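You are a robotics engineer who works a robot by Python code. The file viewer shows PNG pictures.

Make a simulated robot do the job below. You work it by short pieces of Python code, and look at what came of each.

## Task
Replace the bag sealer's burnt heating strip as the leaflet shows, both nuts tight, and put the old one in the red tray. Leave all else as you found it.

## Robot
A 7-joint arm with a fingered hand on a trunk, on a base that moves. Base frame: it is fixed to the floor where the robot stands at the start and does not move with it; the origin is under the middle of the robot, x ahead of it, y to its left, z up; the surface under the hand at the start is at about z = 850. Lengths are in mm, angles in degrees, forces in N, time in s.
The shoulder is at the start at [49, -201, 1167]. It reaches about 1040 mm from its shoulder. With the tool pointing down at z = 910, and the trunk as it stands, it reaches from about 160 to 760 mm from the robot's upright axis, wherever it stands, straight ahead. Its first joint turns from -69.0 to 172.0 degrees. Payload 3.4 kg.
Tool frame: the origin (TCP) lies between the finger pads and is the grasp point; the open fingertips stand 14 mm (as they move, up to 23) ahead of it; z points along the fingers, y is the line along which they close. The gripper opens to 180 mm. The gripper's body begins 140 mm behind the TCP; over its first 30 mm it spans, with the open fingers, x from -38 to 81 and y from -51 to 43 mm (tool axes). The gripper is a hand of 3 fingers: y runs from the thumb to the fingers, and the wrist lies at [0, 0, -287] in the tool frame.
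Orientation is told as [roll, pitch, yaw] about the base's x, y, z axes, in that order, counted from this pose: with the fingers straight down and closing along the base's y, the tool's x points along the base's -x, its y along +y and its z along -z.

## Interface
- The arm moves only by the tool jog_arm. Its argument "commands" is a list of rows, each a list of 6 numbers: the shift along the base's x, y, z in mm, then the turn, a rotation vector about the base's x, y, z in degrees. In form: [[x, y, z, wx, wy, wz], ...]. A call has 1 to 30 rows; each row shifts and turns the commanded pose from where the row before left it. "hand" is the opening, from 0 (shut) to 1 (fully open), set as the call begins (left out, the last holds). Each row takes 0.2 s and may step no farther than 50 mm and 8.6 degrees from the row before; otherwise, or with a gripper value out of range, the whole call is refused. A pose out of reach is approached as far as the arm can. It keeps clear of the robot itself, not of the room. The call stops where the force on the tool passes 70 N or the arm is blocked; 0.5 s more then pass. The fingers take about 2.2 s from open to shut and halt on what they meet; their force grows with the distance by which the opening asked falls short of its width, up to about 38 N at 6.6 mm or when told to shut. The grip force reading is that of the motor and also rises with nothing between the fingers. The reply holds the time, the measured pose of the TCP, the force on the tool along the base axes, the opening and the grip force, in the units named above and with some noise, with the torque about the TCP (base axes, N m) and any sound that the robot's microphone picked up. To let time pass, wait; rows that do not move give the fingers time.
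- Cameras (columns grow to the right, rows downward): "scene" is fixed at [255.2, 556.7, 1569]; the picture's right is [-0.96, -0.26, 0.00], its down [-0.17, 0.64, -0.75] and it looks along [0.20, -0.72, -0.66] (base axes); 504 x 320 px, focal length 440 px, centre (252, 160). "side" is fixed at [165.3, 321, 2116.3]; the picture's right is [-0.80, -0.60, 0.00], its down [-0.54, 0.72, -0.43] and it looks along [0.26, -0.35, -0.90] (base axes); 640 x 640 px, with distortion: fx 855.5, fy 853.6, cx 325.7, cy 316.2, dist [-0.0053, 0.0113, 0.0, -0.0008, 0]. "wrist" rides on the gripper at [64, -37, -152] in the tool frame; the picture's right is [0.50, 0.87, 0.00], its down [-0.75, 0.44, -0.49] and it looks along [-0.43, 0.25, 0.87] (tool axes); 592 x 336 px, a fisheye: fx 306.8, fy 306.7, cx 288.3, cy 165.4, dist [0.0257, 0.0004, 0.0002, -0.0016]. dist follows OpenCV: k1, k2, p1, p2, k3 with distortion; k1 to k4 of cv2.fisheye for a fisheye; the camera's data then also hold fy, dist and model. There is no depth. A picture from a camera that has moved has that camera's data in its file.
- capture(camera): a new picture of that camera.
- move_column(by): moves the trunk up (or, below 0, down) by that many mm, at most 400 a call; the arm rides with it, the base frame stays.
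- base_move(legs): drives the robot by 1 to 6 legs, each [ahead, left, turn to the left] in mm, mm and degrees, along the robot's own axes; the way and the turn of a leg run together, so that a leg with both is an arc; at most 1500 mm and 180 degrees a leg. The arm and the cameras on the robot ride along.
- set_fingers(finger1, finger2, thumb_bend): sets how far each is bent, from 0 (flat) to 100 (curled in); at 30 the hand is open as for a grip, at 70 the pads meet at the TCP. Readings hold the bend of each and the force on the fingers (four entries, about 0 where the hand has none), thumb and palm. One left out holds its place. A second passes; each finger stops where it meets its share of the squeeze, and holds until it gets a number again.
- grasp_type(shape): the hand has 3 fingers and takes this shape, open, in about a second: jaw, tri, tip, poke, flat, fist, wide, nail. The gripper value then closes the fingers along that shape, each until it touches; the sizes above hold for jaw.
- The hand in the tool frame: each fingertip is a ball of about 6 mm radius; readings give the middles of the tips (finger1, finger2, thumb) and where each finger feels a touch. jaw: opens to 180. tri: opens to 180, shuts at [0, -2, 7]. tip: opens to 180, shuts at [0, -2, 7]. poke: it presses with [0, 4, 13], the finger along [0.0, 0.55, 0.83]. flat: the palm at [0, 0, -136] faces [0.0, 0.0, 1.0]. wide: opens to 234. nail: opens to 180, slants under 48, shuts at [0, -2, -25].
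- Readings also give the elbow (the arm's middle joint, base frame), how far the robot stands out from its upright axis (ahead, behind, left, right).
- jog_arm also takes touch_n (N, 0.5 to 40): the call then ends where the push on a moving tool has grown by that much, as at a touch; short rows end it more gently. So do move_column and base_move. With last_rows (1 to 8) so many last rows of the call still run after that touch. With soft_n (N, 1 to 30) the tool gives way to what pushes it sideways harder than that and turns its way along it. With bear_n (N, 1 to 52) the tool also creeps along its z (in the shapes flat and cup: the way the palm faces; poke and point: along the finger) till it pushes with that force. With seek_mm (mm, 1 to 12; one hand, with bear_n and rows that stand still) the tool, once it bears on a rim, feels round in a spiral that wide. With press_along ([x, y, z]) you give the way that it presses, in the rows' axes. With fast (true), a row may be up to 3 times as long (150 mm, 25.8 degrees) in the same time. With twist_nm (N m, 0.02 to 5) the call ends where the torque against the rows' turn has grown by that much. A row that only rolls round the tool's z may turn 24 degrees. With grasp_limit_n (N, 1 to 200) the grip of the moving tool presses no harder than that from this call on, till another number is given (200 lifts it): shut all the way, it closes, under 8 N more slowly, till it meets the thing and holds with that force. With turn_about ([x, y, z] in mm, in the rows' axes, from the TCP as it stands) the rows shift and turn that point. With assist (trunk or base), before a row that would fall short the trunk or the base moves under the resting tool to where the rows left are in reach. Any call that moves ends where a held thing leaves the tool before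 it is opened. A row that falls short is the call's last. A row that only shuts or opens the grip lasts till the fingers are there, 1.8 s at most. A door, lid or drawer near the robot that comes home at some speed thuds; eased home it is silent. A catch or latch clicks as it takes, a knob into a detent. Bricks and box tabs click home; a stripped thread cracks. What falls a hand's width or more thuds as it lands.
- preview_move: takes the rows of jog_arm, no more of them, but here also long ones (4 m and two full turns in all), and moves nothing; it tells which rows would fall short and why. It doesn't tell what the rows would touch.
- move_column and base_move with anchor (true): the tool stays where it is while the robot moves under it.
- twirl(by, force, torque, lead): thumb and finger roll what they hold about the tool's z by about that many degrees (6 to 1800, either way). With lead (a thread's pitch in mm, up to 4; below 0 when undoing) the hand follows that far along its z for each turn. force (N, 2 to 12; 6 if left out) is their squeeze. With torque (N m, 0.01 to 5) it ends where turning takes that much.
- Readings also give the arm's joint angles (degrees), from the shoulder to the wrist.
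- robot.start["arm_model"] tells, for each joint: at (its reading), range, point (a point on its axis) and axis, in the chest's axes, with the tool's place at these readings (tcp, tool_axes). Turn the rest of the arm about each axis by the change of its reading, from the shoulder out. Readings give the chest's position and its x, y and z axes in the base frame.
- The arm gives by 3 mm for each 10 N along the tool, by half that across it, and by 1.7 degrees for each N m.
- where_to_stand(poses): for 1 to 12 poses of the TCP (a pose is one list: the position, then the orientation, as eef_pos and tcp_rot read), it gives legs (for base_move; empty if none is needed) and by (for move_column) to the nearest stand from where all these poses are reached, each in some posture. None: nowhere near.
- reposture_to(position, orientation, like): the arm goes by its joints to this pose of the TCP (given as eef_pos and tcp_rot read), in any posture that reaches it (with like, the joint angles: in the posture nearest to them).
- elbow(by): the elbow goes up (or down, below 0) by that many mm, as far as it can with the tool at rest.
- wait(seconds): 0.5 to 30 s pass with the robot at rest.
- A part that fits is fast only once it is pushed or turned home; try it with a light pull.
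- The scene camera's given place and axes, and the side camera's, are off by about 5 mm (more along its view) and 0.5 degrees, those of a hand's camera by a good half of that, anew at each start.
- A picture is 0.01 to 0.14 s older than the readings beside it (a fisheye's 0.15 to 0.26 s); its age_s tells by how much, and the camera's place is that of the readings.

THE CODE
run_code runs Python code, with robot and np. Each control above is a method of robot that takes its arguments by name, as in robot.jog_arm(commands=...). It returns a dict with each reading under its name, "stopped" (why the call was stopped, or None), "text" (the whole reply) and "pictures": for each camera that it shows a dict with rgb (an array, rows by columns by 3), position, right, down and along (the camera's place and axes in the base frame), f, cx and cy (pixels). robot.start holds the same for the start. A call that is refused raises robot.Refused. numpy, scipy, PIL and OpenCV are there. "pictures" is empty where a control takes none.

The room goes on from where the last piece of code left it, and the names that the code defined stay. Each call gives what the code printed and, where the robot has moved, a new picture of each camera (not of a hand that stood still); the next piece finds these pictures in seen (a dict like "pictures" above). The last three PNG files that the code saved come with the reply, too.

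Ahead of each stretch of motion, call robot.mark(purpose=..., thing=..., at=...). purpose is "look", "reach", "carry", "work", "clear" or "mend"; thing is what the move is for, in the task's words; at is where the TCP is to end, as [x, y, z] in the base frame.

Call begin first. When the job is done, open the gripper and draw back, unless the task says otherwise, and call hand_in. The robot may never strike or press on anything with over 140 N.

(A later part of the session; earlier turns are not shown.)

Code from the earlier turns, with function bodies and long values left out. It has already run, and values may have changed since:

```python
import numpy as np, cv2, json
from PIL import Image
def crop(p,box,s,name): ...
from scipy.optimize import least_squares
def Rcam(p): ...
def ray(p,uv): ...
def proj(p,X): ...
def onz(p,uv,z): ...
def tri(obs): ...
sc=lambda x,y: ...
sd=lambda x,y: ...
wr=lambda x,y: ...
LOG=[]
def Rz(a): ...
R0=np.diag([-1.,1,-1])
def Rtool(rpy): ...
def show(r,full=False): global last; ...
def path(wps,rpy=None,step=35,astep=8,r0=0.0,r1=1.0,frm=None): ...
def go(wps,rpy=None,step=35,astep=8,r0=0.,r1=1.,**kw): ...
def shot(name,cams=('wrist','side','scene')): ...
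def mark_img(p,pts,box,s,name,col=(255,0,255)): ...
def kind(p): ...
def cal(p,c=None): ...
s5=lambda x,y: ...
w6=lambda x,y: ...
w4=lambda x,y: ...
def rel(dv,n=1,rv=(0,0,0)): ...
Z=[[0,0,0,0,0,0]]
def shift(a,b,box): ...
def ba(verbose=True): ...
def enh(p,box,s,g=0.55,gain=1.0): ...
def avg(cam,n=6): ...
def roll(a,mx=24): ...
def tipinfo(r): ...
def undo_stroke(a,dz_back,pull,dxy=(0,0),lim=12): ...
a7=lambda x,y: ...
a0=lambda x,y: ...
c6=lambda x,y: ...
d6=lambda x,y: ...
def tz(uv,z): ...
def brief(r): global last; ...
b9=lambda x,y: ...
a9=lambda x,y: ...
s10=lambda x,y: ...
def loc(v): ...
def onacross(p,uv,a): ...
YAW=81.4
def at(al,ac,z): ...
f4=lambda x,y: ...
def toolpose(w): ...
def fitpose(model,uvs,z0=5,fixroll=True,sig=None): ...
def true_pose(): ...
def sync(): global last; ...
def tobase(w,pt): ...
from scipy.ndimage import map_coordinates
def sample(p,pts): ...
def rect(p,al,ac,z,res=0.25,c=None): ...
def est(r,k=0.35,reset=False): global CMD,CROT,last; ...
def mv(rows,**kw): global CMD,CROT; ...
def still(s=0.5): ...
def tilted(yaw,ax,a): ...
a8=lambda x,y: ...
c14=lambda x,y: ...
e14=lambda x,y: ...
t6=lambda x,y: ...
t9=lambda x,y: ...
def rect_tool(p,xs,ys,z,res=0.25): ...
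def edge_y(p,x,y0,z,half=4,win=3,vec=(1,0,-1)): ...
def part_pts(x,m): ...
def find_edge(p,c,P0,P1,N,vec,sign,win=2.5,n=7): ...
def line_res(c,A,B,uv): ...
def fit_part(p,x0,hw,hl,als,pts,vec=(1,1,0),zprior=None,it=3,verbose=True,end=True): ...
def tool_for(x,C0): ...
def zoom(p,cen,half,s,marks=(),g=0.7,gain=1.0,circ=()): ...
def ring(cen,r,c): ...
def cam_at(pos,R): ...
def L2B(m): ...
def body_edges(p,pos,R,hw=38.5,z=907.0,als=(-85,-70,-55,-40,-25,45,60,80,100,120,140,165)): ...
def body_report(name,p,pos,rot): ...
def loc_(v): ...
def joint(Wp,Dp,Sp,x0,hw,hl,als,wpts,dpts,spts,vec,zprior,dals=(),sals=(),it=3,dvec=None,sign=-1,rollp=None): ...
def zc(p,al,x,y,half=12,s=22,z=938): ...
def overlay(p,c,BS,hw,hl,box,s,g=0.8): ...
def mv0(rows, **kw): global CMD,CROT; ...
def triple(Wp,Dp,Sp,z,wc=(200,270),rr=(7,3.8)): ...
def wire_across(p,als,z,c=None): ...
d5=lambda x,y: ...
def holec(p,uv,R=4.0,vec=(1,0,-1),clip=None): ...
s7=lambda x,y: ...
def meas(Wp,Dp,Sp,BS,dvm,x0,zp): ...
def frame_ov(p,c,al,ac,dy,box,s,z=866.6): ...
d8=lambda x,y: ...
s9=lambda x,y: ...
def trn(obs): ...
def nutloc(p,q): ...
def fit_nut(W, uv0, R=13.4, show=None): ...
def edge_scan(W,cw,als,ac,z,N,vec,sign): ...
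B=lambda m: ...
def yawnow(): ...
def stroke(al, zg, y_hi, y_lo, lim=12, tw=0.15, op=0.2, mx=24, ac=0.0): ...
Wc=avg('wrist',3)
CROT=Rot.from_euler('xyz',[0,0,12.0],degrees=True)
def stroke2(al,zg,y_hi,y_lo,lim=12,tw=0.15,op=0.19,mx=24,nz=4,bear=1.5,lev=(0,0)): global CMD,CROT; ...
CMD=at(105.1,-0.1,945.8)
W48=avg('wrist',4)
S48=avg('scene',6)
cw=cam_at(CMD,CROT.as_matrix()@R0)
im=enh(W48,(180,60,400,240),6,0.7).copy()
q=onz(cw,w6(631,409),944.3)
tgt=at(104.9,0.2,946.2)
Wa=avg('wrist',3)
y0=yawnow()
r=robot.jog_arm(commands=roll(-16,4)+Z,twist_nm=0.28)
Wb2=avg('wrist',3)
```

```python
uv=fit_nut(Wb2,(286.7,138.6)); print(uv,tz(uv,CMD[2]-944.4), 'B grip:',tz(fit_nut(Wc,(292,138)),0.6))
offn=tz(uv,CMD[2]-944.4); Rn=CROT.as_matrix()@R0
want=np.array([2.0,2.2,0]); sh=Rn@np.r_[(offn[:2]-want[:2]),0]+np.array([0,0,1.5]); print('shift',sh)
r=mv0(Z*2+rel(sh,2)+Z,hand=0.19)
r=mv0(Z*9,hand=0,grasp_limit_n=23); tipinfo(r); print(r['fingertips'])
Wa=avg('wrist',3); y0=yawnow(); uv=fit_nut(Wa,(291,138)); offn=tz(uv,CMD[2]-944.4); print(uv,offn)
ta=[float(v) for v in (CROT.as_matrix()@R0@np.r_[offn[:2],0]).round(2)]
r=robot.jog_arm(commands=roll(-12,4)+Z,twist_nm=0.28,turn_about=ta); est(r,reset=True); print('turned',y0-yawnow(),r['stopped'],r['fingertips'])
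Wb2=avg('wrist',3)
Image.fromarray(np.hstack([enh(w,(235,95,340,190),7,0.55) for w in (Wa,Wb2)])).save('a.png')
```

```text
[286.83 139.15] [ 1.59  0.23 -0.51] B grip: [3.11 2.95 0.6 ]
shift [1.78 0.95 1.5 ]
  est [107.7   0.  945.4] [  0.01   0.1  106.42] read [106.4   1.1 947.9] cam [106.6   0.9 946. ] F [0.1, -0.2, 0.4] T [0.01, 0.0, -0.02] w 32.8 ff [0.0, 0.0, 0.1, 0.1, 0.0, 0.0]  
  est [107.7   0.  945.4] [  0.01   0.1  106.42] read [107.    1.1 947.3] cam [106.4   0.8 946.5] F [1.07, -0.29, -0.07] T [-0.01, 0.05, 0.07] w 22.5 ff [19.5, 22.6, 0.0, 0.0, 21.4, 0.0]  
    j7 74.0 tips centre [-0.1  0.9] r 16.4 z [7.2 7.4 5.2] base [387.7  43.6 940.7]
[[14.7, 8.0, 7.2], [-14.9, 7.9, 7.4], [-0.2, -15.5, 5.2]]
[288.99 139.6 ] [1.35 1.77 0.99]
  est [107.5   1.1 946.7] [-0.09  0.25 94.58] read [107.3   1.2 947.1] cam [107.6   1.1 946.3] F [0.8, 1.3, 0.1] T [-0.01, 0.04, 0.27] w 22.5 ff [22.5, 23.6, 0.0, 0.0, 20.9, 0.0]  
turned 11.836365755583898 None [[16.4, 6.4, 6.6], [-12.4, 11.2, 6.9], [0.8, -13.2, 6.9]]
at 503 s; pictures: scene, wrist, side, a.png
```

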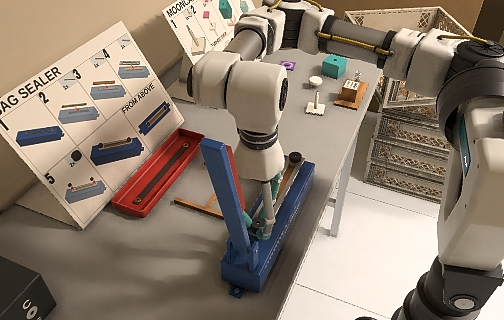

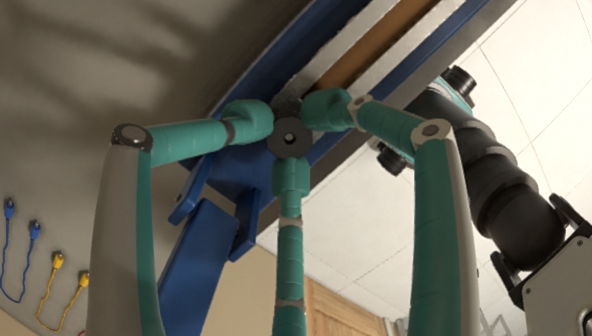

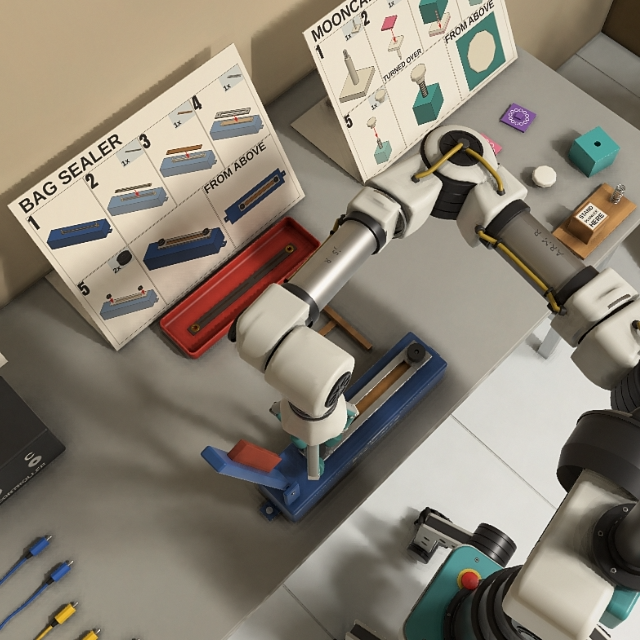

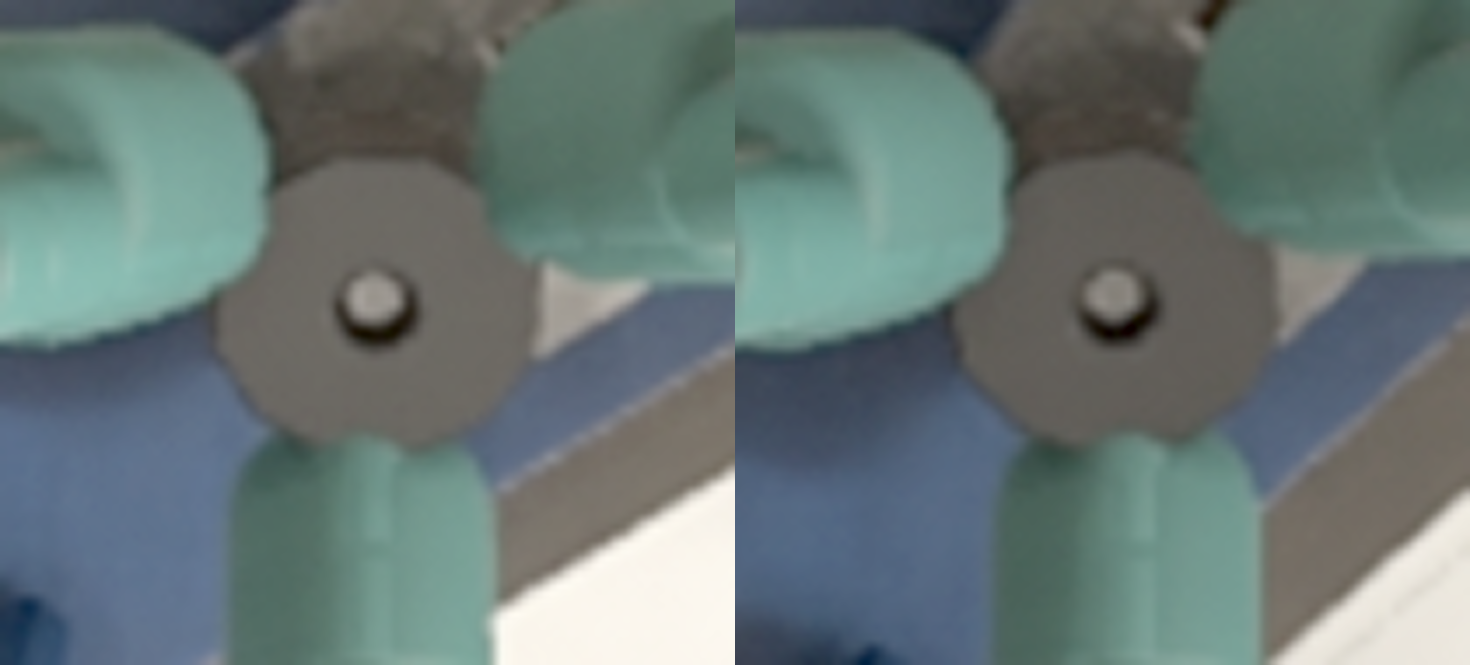

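```python
r=robot.jog_arm(commands=roll(-4.5,1.5)+Z*2,twist_nm=0.12,turn_about=ta); est(r,reset=True); print('turned',y0-yawnow(),r['stopped'],r['fingertips'])
r=robot.wait(seconds=0.5); est(r,k=0); print(r['fingertips'], [k for k in r if k not in LOG[0]])
Wc2=avg('wrist',3)
Image.fromarray(np.hstack([enh(w,(235,95,340,190),7,0.55) for w in (Wb2,Wc2)])).save('a.png')
```

```text
est [109.3   8.2 945.8] [-0.3  -0.14 89.47] read [109.3   8.6 946. ] cam [109.3   7.9 945.5] F [11.35, 4.08, -1.99] T [0.02, -0.04, 0.01] w 6.4 ff [0.0, 0.0, 0.1, 0.0, 0.0, 0.0] stopped in row 5: the held thing left the tool; the commande 
turned 16.9433361637562 stopped in row 5: the held thing left the tool; the commanded pose is now the measured one [[-19.3, 0.2, -3.6], [-5.7, -13.6, -0.3], [0.7, -7.7, 6.2]]
  est [109.3   8.2 945.8] [-0.3  -0.14 89.47] read [108.1   5.9 947.6] cam [109.8   6.7 947.4] F [6.88, 4.5, 3.27] T [0.11, 0.0, -0.04] w 0.2 ff [0.0, 0.0, 0.1, 0.0, 0.0, 0.0]  
[[-13.9, 0.9, 0.8], [-6.0, -12.7, 4.3], [-0.3, -10.0, 7.0]] ['mean force', 'pictures']
at 505 s; pictures: scene, wrist, side, a.png
```

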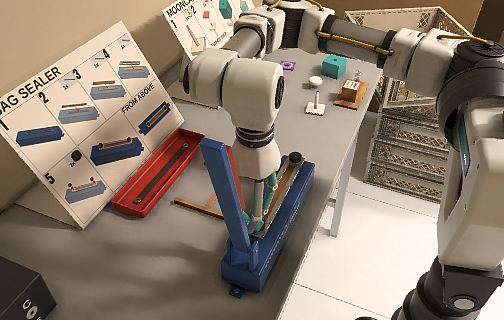

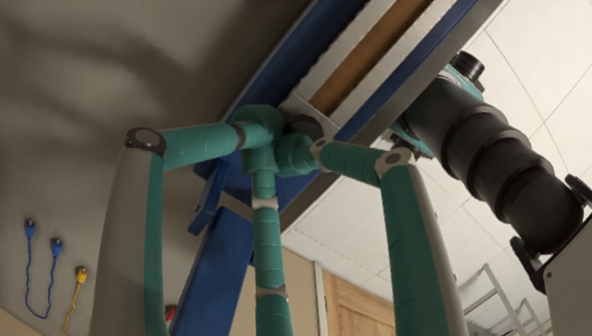

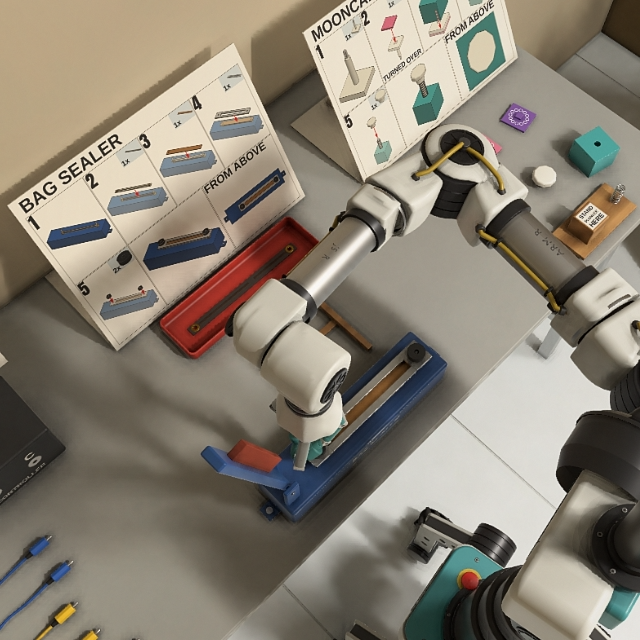

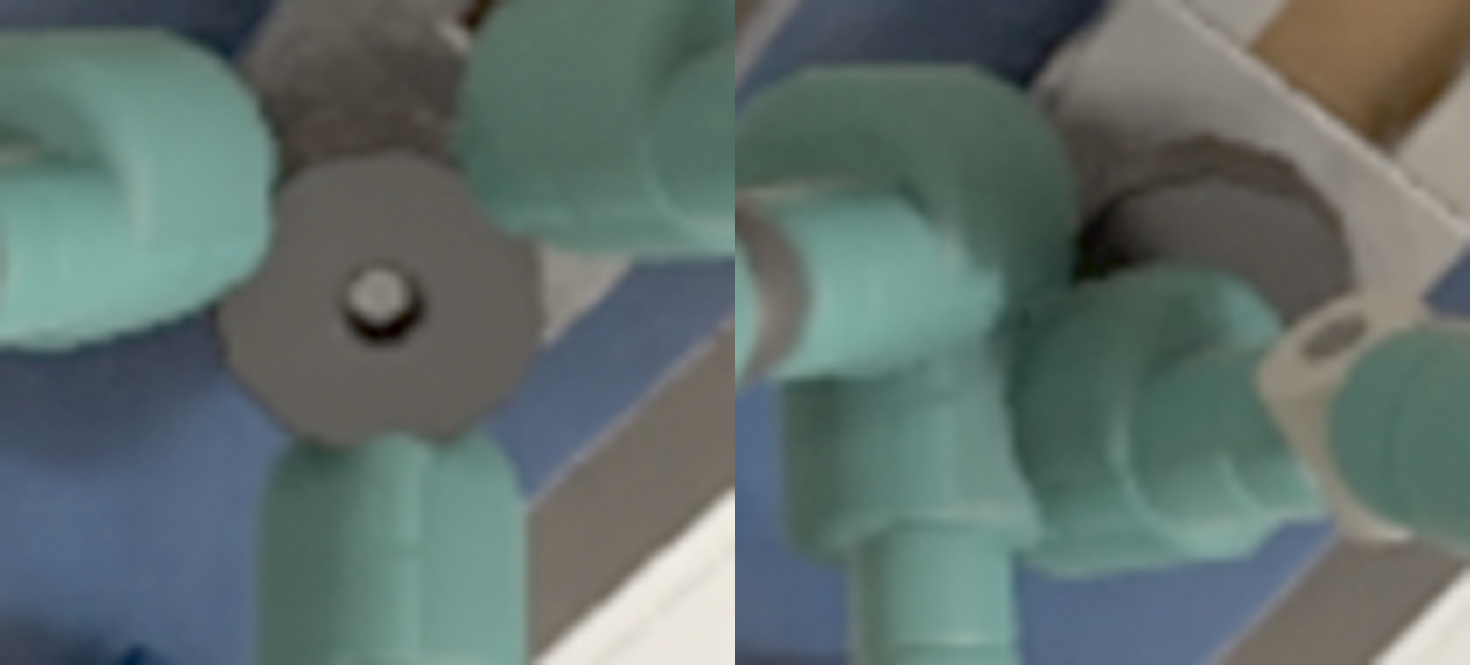

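```python
robot.mark(purpose='clear',thing='nut',at=[float(v) for v in at(104,6,965).round(1)])
r=mv(rel([1.5,0,15],3)+Z*2,hand=0.08); print(r['fingertips'],r['stopped'])
still(); W50=avg('wrist',4)
Image.fromarray(enh(W50,(180,60,400,240),6,0.65)).save('a.png')
```

```text
est [108.6   8.5 960.7] [-0.2  -0.12 89.53] read [106.3   6.3 960.4] cam [107.2   6.1 960.6] F [0.07, -0.36, 0.04] T [0.0, 0.0, 0.0] w 13.8 ff [0.0, 0.0, 0.1, 0.0, 0.0, 0.1]  
[[12.3, 6.6, 6.5], [-11.6, 6.0, 6.7], [-0.3, -13.5, 7.2]] None
  est [108.6   8.5 960.7] [-0.2  -0.12 89.53] read [106.4   6.4 960.4] cam [107.4   6.2 960.7] F [-0.26, 0.27, 0.36] T [-0.02, 0.0, -0.01] w 13.7 ff [0.1, 0.0, 0.1, 0.0, 0.0, 0.1]
at 507 s; pictures: scene, wrist, side, a.png
```

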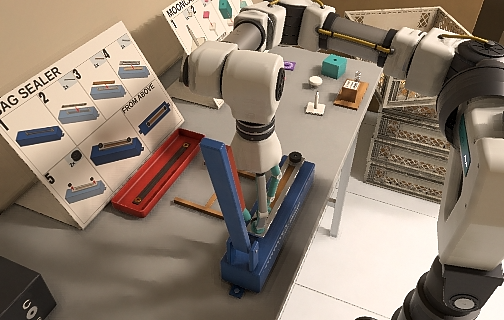

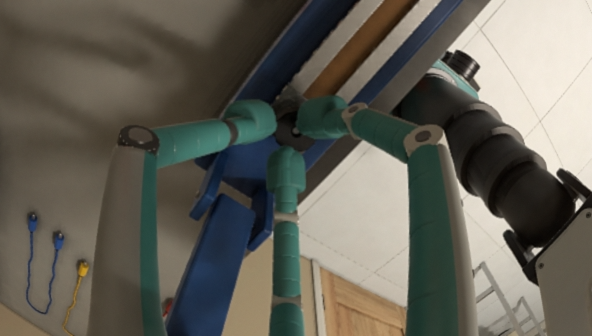

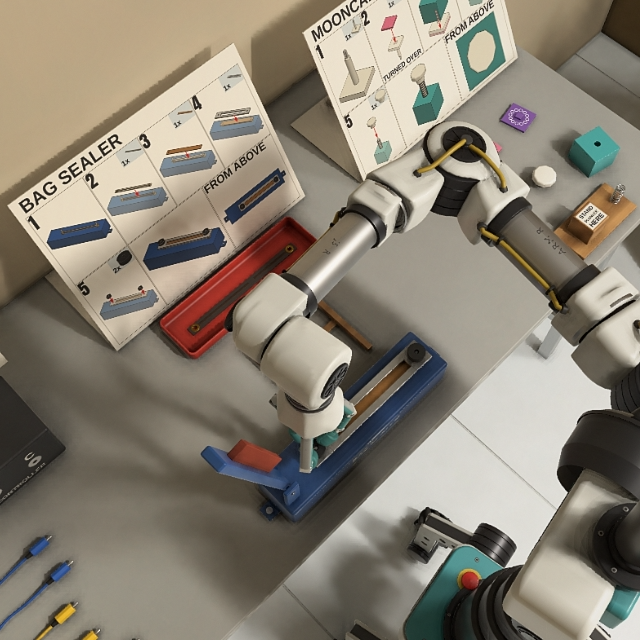

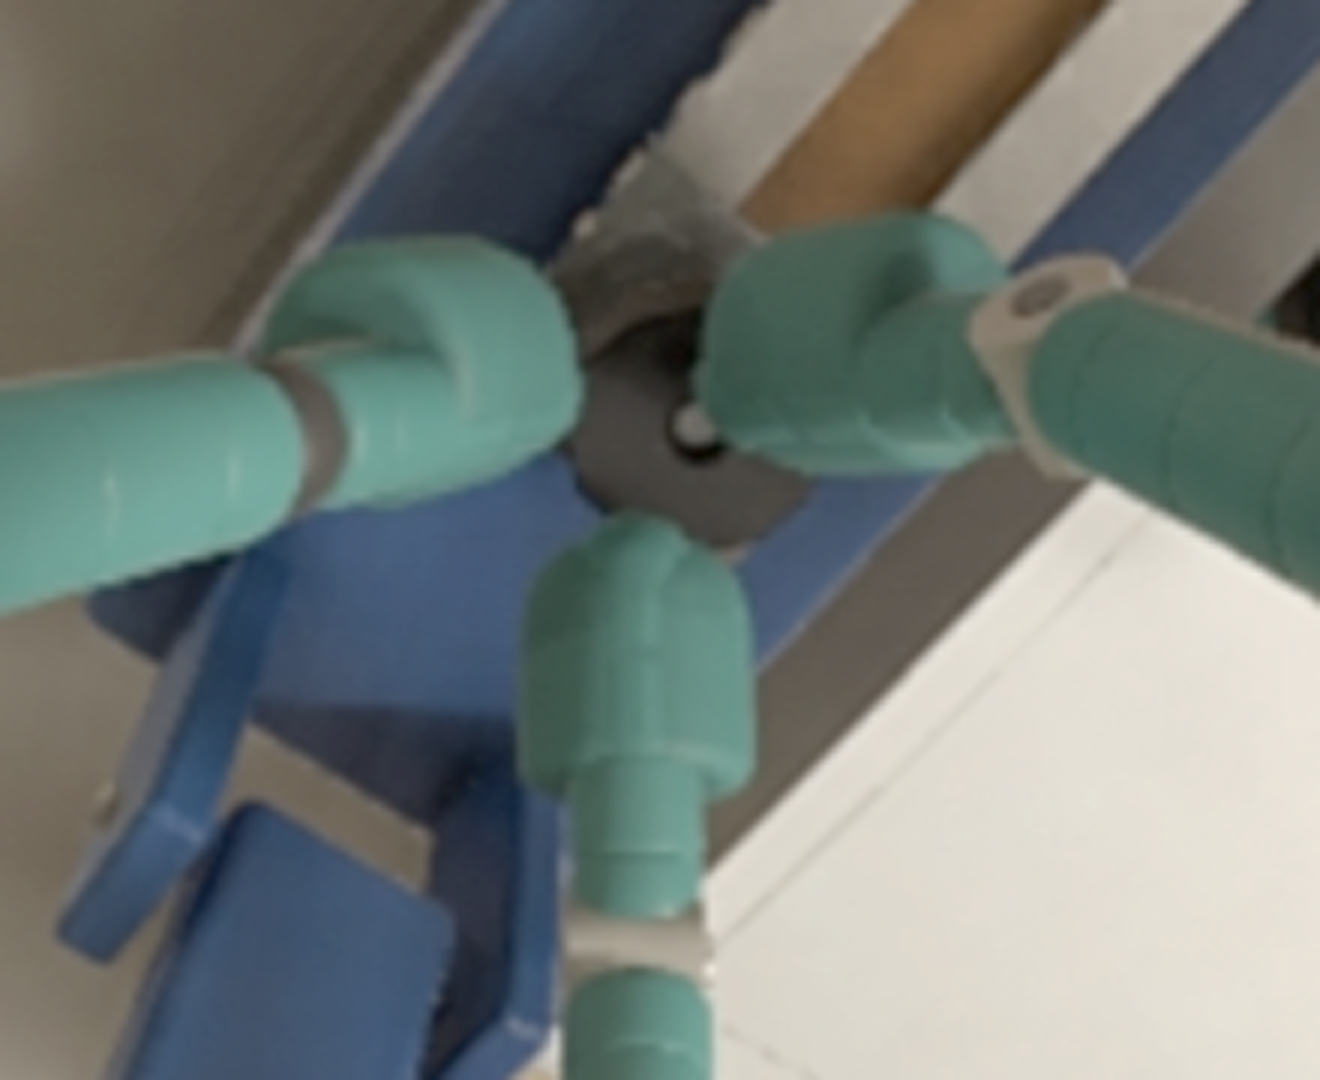

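```python
est(robot.wait(seconds=0.5),reset=True) if False else None
CMD=at(106.9,6.3,960.6)
robot.mark(purpose='clear',thing='nut',at=[float(v) for v in at(10,70,1080).round(1)])
r=mv(path([at(104,5,972),at(88,4,984)],rpy=[0,0,95],step=14)+Z*2,hand=0.2)
W51=avg('wrist',6)
def facet(W,uv0,z=944.4,name=''):
    p,R=toolpose(W); c=cam_at(p,R); uv=fit_nut(W,uv0); C=onz(c,uv,z)
    az=np.arange(0,360,2.0); rs=np.arange(10.5,16.5,0.05)
    P=C[None,None]+rs[None,:,None]*np.stack([np.cos(np.radians(az)),np.sin(np.radians(az)),0*az],1)[:,None,:]
    q=proj(c,P.reshape(-1,3))-0.5
    im=np.stack([map_coordinates(W['rgb'][...,k].astype(float),[q[:,1],q[:,0]],order=3) for k in range(3)],-1).reshape(len(az),len(rs),3)
    d=np.linalg.norm(np.gradient(cv2.GaussianBlur(im,(0,0),3,sigmaY=0.5),axis=1),axis=2)
    m=(rs>12.2)&(rs<14.6); k=d[:,m].argmax(1); rr=rs[m][k]; st=d[:,m].max(1)
    out=im[:,-25]; green=(out[:,1]-out[:,0]>12)&(out[:,1]>out[:,2]); ok=(st>0.35)&~green&(k>0)&(k<m.sum()-1)
    a=np.radians(az[ok]); best=[]
    for ph in np.arange(0,30,0.5):
        poly=1/np.cos(np.radians((az[ok]-ph)%30-15))
        A=np.c_[poly,np.cos(a),np.sin(a),np.cos(2*a),np.sin(2*a)]
        o=least_squares(lambda x:(A@x-rr[ok])/0.1,[13,0,0,0,0],loss='cauchy'); best.append((o.cost,ph))
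    best.sort(); print(name,'n',ok.sum(),'corner azimuth mod 30:',best[0][1],'cost',round(best[0][0],1),'worst',round(best[-1][0],1))
    return np.clip((im.transpose(1,0,2)/255)**0.6*255,0,255).astype(np.uint8)
cw=cam_at(CMD,CROT.as_matrix()@R0)
ims=[facet(W48,w6(631,409),name='after 1st slip'),facet(Wa,(289,139.6),name='regrip'),facet(Wb2,(289,138),name='at 0.27'),facet(W51,proj(cw,at(105,0,944.4)),name='now')]
Image.fromarray(cv2.resize(np.vstack(ims),None,fx=7,fy=2,interpolation=cv2.INTER_LINEAR)).save('a.png')
Image.fromarray(zoom(W51,proj(cw,at(105,0,944.4)),45,10,g=0.6)).save('b.png')
```

```text
est [ 86.8   2.4 984.2] [-0.05  0.04 95.04] read [ 87.6   4.3 984.8] cam [ 87.5   2.6 984.7] F [-0.05, -0.19, 0.11] T [0.01, 0.0, 0.0] w 35.1 ff [0.1, 0.1, 0.1, 0.0, 0.1, 0.0]  
after 1st slip n 166 corner azimuth mod 30: 29.0 cost 125.5 worst 160.7
regrip n 98 corner azimuth mod 30: 8.5 cost 72.7 worst 91.3
at 0.27 n 95 corner azimuth mod 30: 25.5 cost 62.5 worst 95.1
now n 159 corner azimuth mod 30: 28.5 cost 99.1 worst 164.8
at 508 s; pictures: scene, wrist, side, a.png, b.png
```

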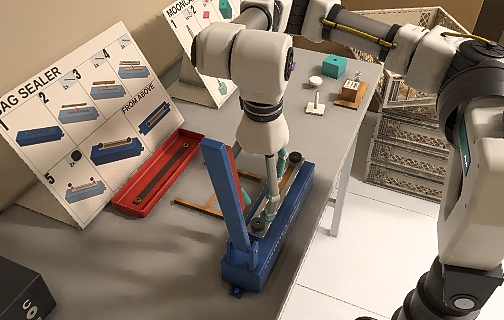

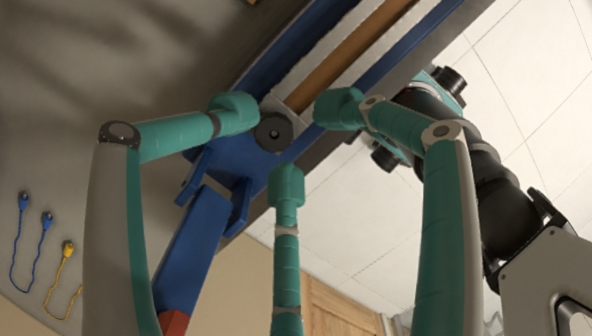

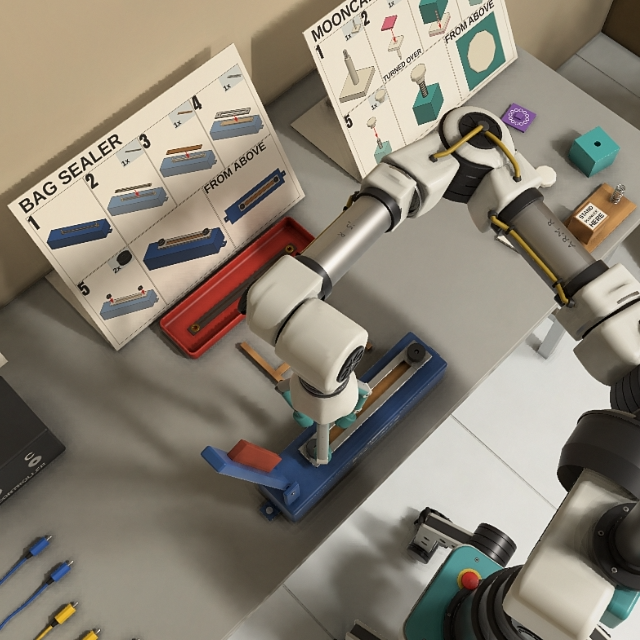

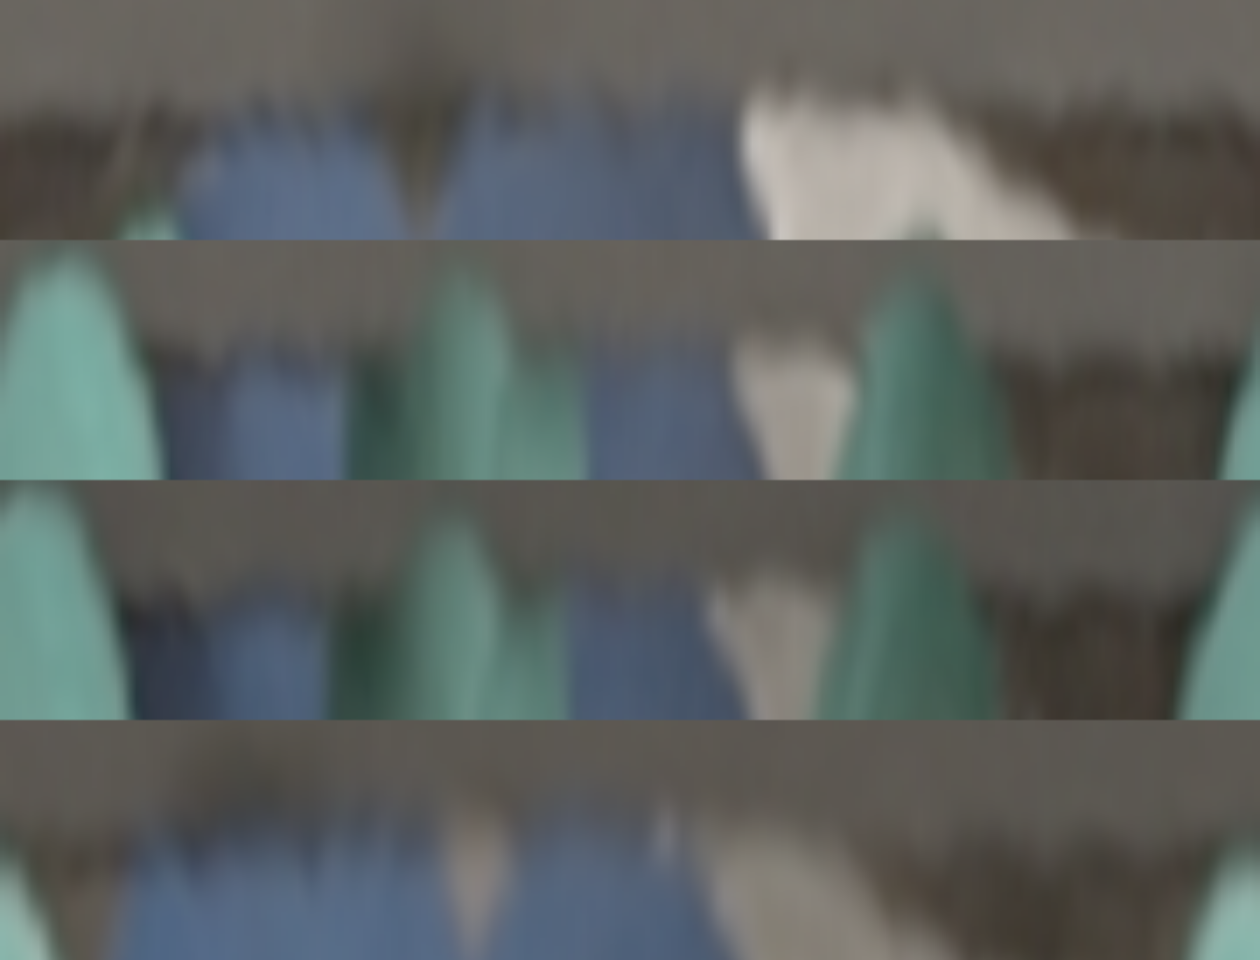

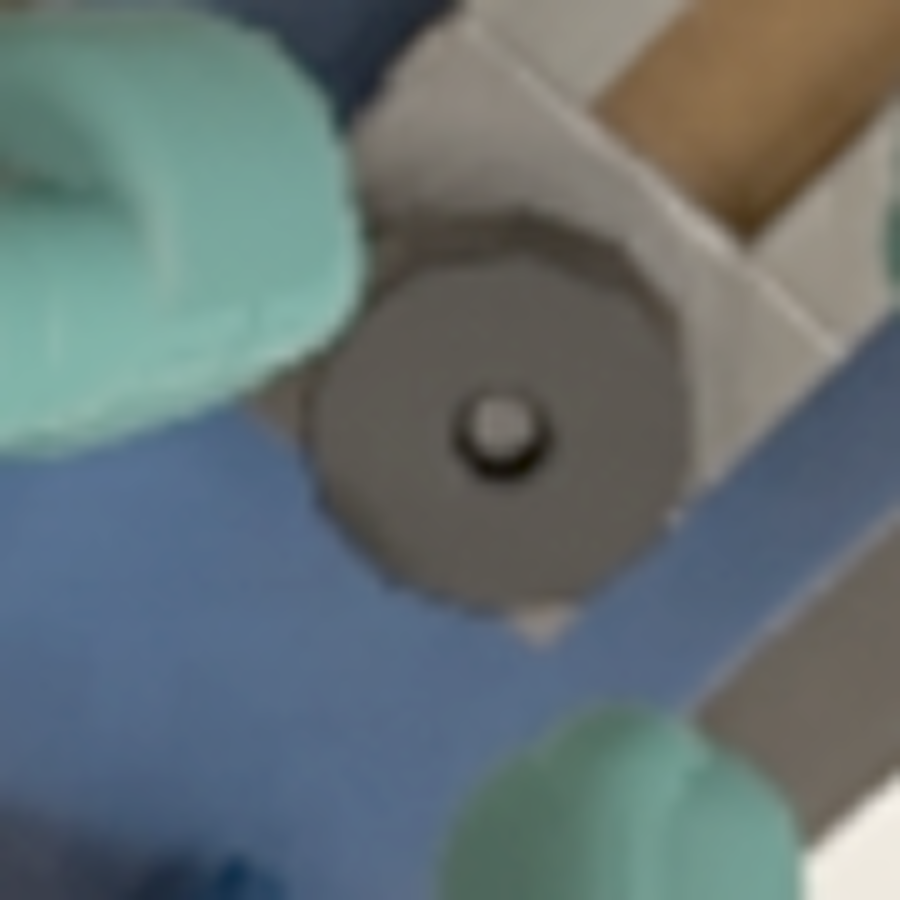

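```python
tgt=at(-20,125,1070)
robot.mark(purpose='clear',thing='bag sealer',at=[float(v) for v in tgt.round(1)])
r=mv(path([at(45,30,1020),tgt],rpy=[0,0,YAW],step=25)+Z*2,hand=1.0,grasp_limit_n=200)
still(); DF=avg('side',8); SF=avg('scene',8); WF=avg('wrist',4)
print(r['width'])
D0=robot.start['pictures']['side']; S0=robot.start['pictures']['scene']
Image.fromarray(np.hstack([enh(p,(180,310,470,530),3,0.8) for p in (D0,DF)])).save('a.png')
Image.fromarray(np.hstack([enh(p,(100,115,330,305),4,0.8) for p in (S0,SF)])).save('b.png')
Image.fromarray(np.hstack([D0['rgb'],DF['rgb']])).save('c.png')
```

```text
est [ -20.3  125.1 1070. ] [ 0.07  0.02 81.45] read [ -21.2  124.4 1070.5] cam [ -20.7  126.  1069.4] F [-0.16, -0.09, -0.04] T [-0.02, 0.01, 0.0] w 179.9 ff [0.0, 0.0, 0.0, 0.0, 0.1, 0.1]  
  est [ -20.3  125.1 1070. ] [ 0.07  0.02 81.45] read [ -21.4  124.5 1070.4] cam [ -20.8  126.2 1069.2] F [0.0, -0.16, -0.66] T [-0.01, 0.0, 0.0] w 179.9 ff [0.0, 0.0, 0.0, 0.0, 0.0, 0.0]  
179.9
at 511 s; pictures: scene, wrist, side, a.png, b.png, c.png
```

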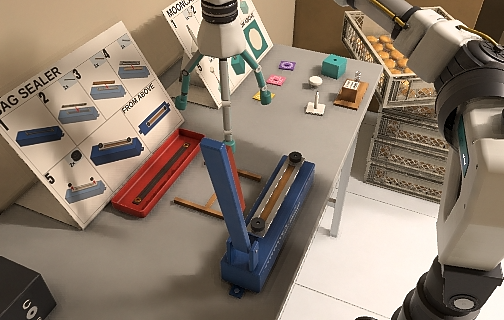

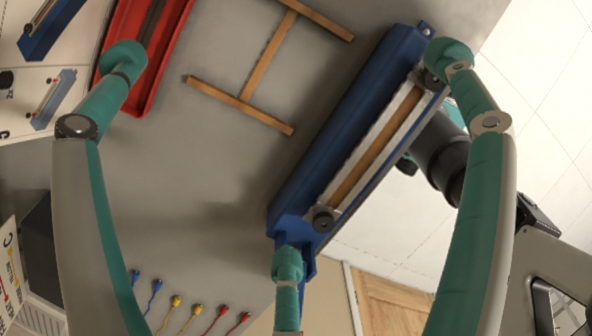

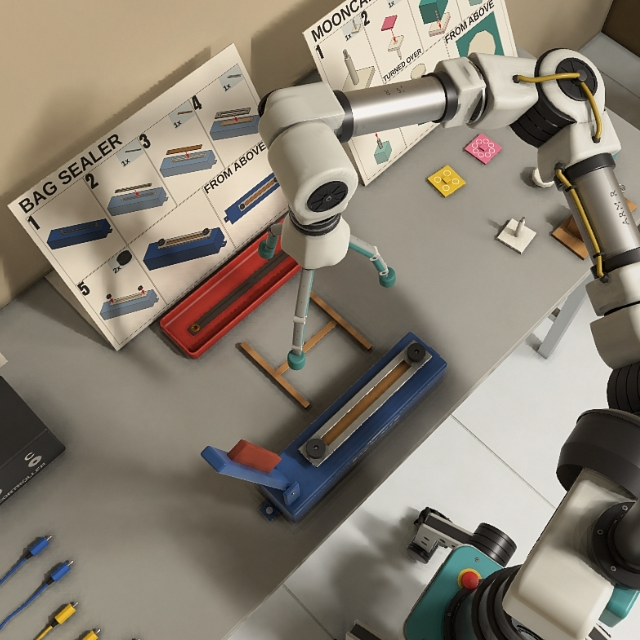

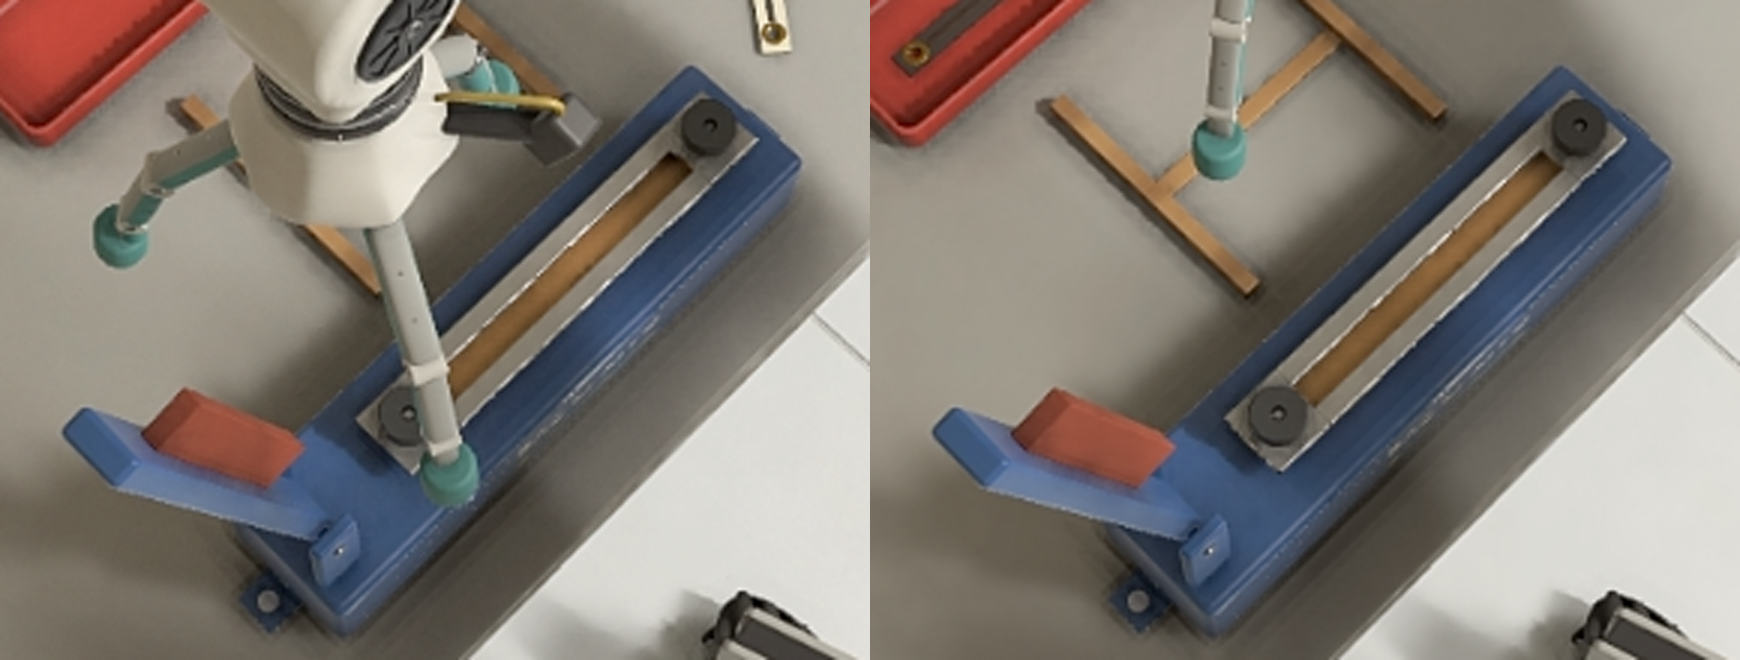

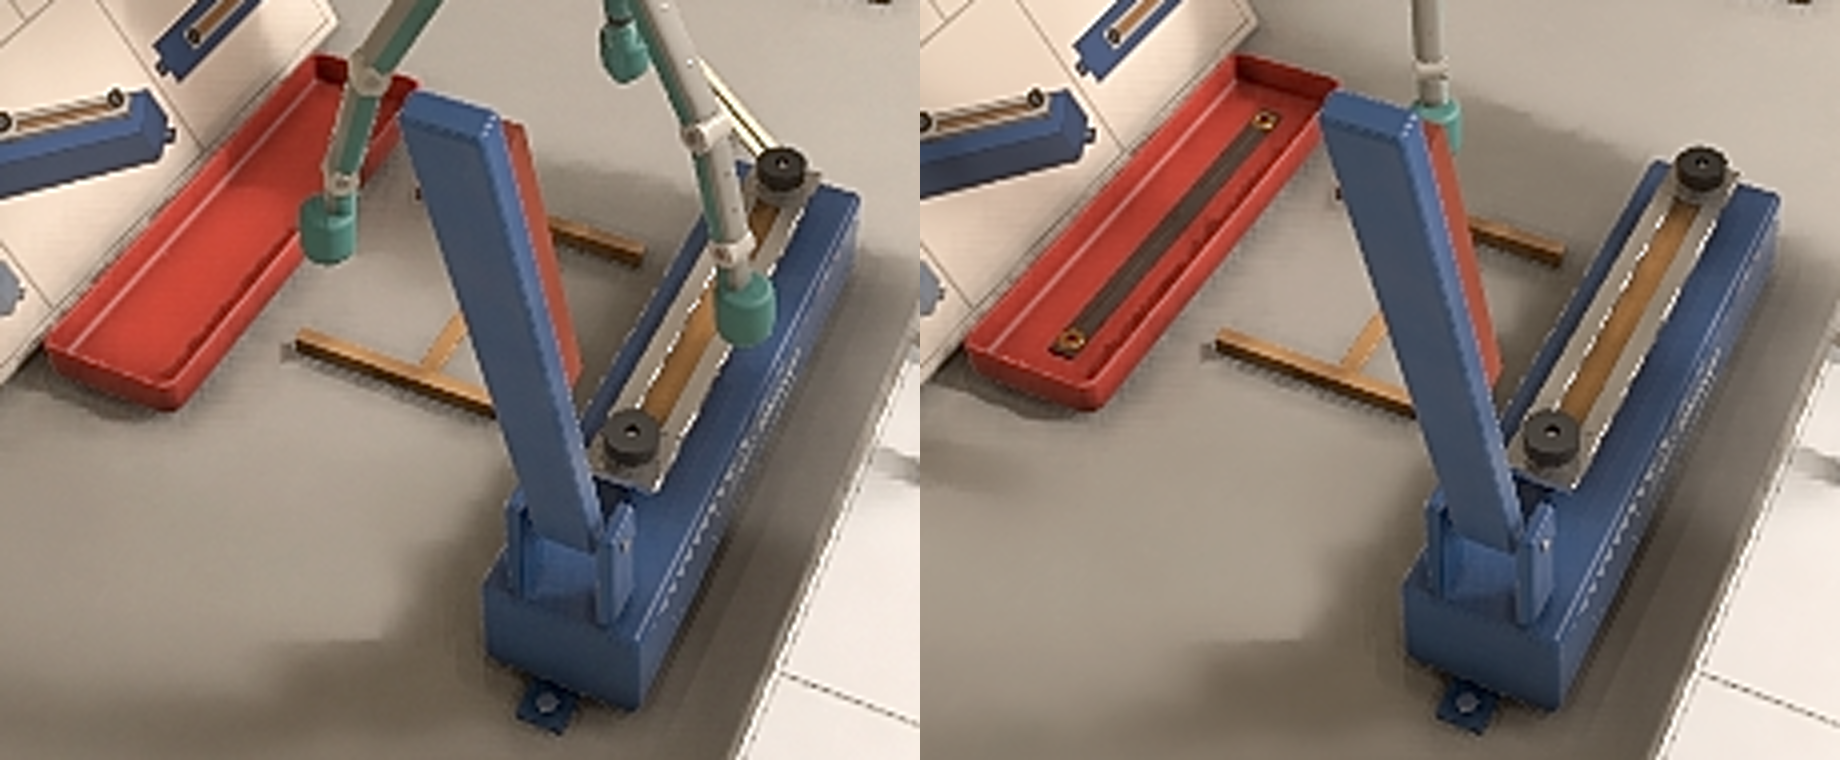

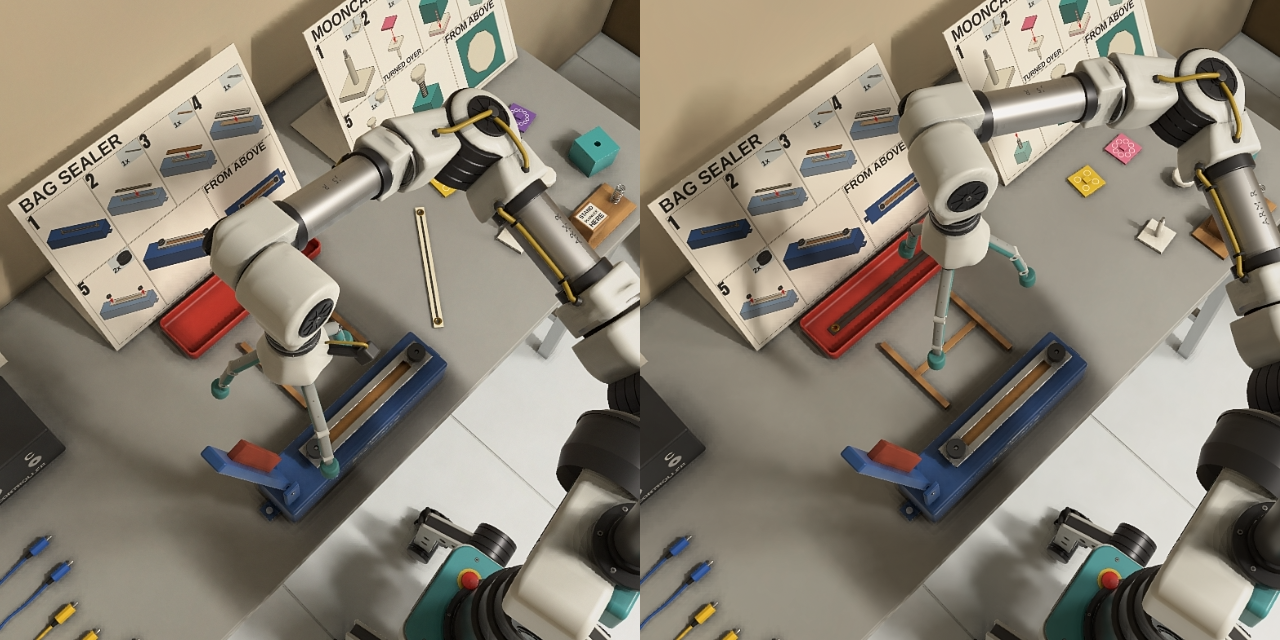

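```python
def shift(p0,p1,c,h):
    x,y=int(c[0]),int(c[1]); g=lambda p:cv2.cvtColor(p['rgb'],cv2.COLOR_RGB2GRAY).astype(np.float32)
    a,b=g(p0),g(p1); yy,xx=np.mgrid[y-h:y+h+1,x-h:x+h+1]
    f=lambda v:(v[2]*map_coordinates(b,[yy+v[1],xx+v[0]],order=3)+v[3]-a[yy,xx]).ravel()/6
    return least_squares(f,[0.01,0.01,1,0],loss='soft_l1',diff_step=None).x[:2].round(2)
cs=cal(SF)
for nm,a in (('A',105),('B',-105)):
    c=proj(cs,at(a,0,943)); per=(proj(cs,at(a,0,942))-c)[1]
    s=shift(S0,SF,c,7); print('nut',nm,'px shift',s,'-> lower than at start by',round(s[1]/per,2),'mm')
for nm,c in (('lever',(213,146)),('tray',(140,212)),('rest',(178,201)),('body',(258,287))): print(nm,shift(S0,SF,c,6))
```

```text
nut A px shift [ 0.01 -0.02] -> lower than at start by -0.06 mm
nut B px shift [-0.03 -0.  ] -> lower than at start by -0.0 mm
lever [0.05 0.01]
tray [0.   0.03]
rest [0.01 0.  ]
body [0.01 0.01]
at 511 s; pictures: none, as the robot has not moved
```

Request:
hand_in()

```text
Handed in.
```

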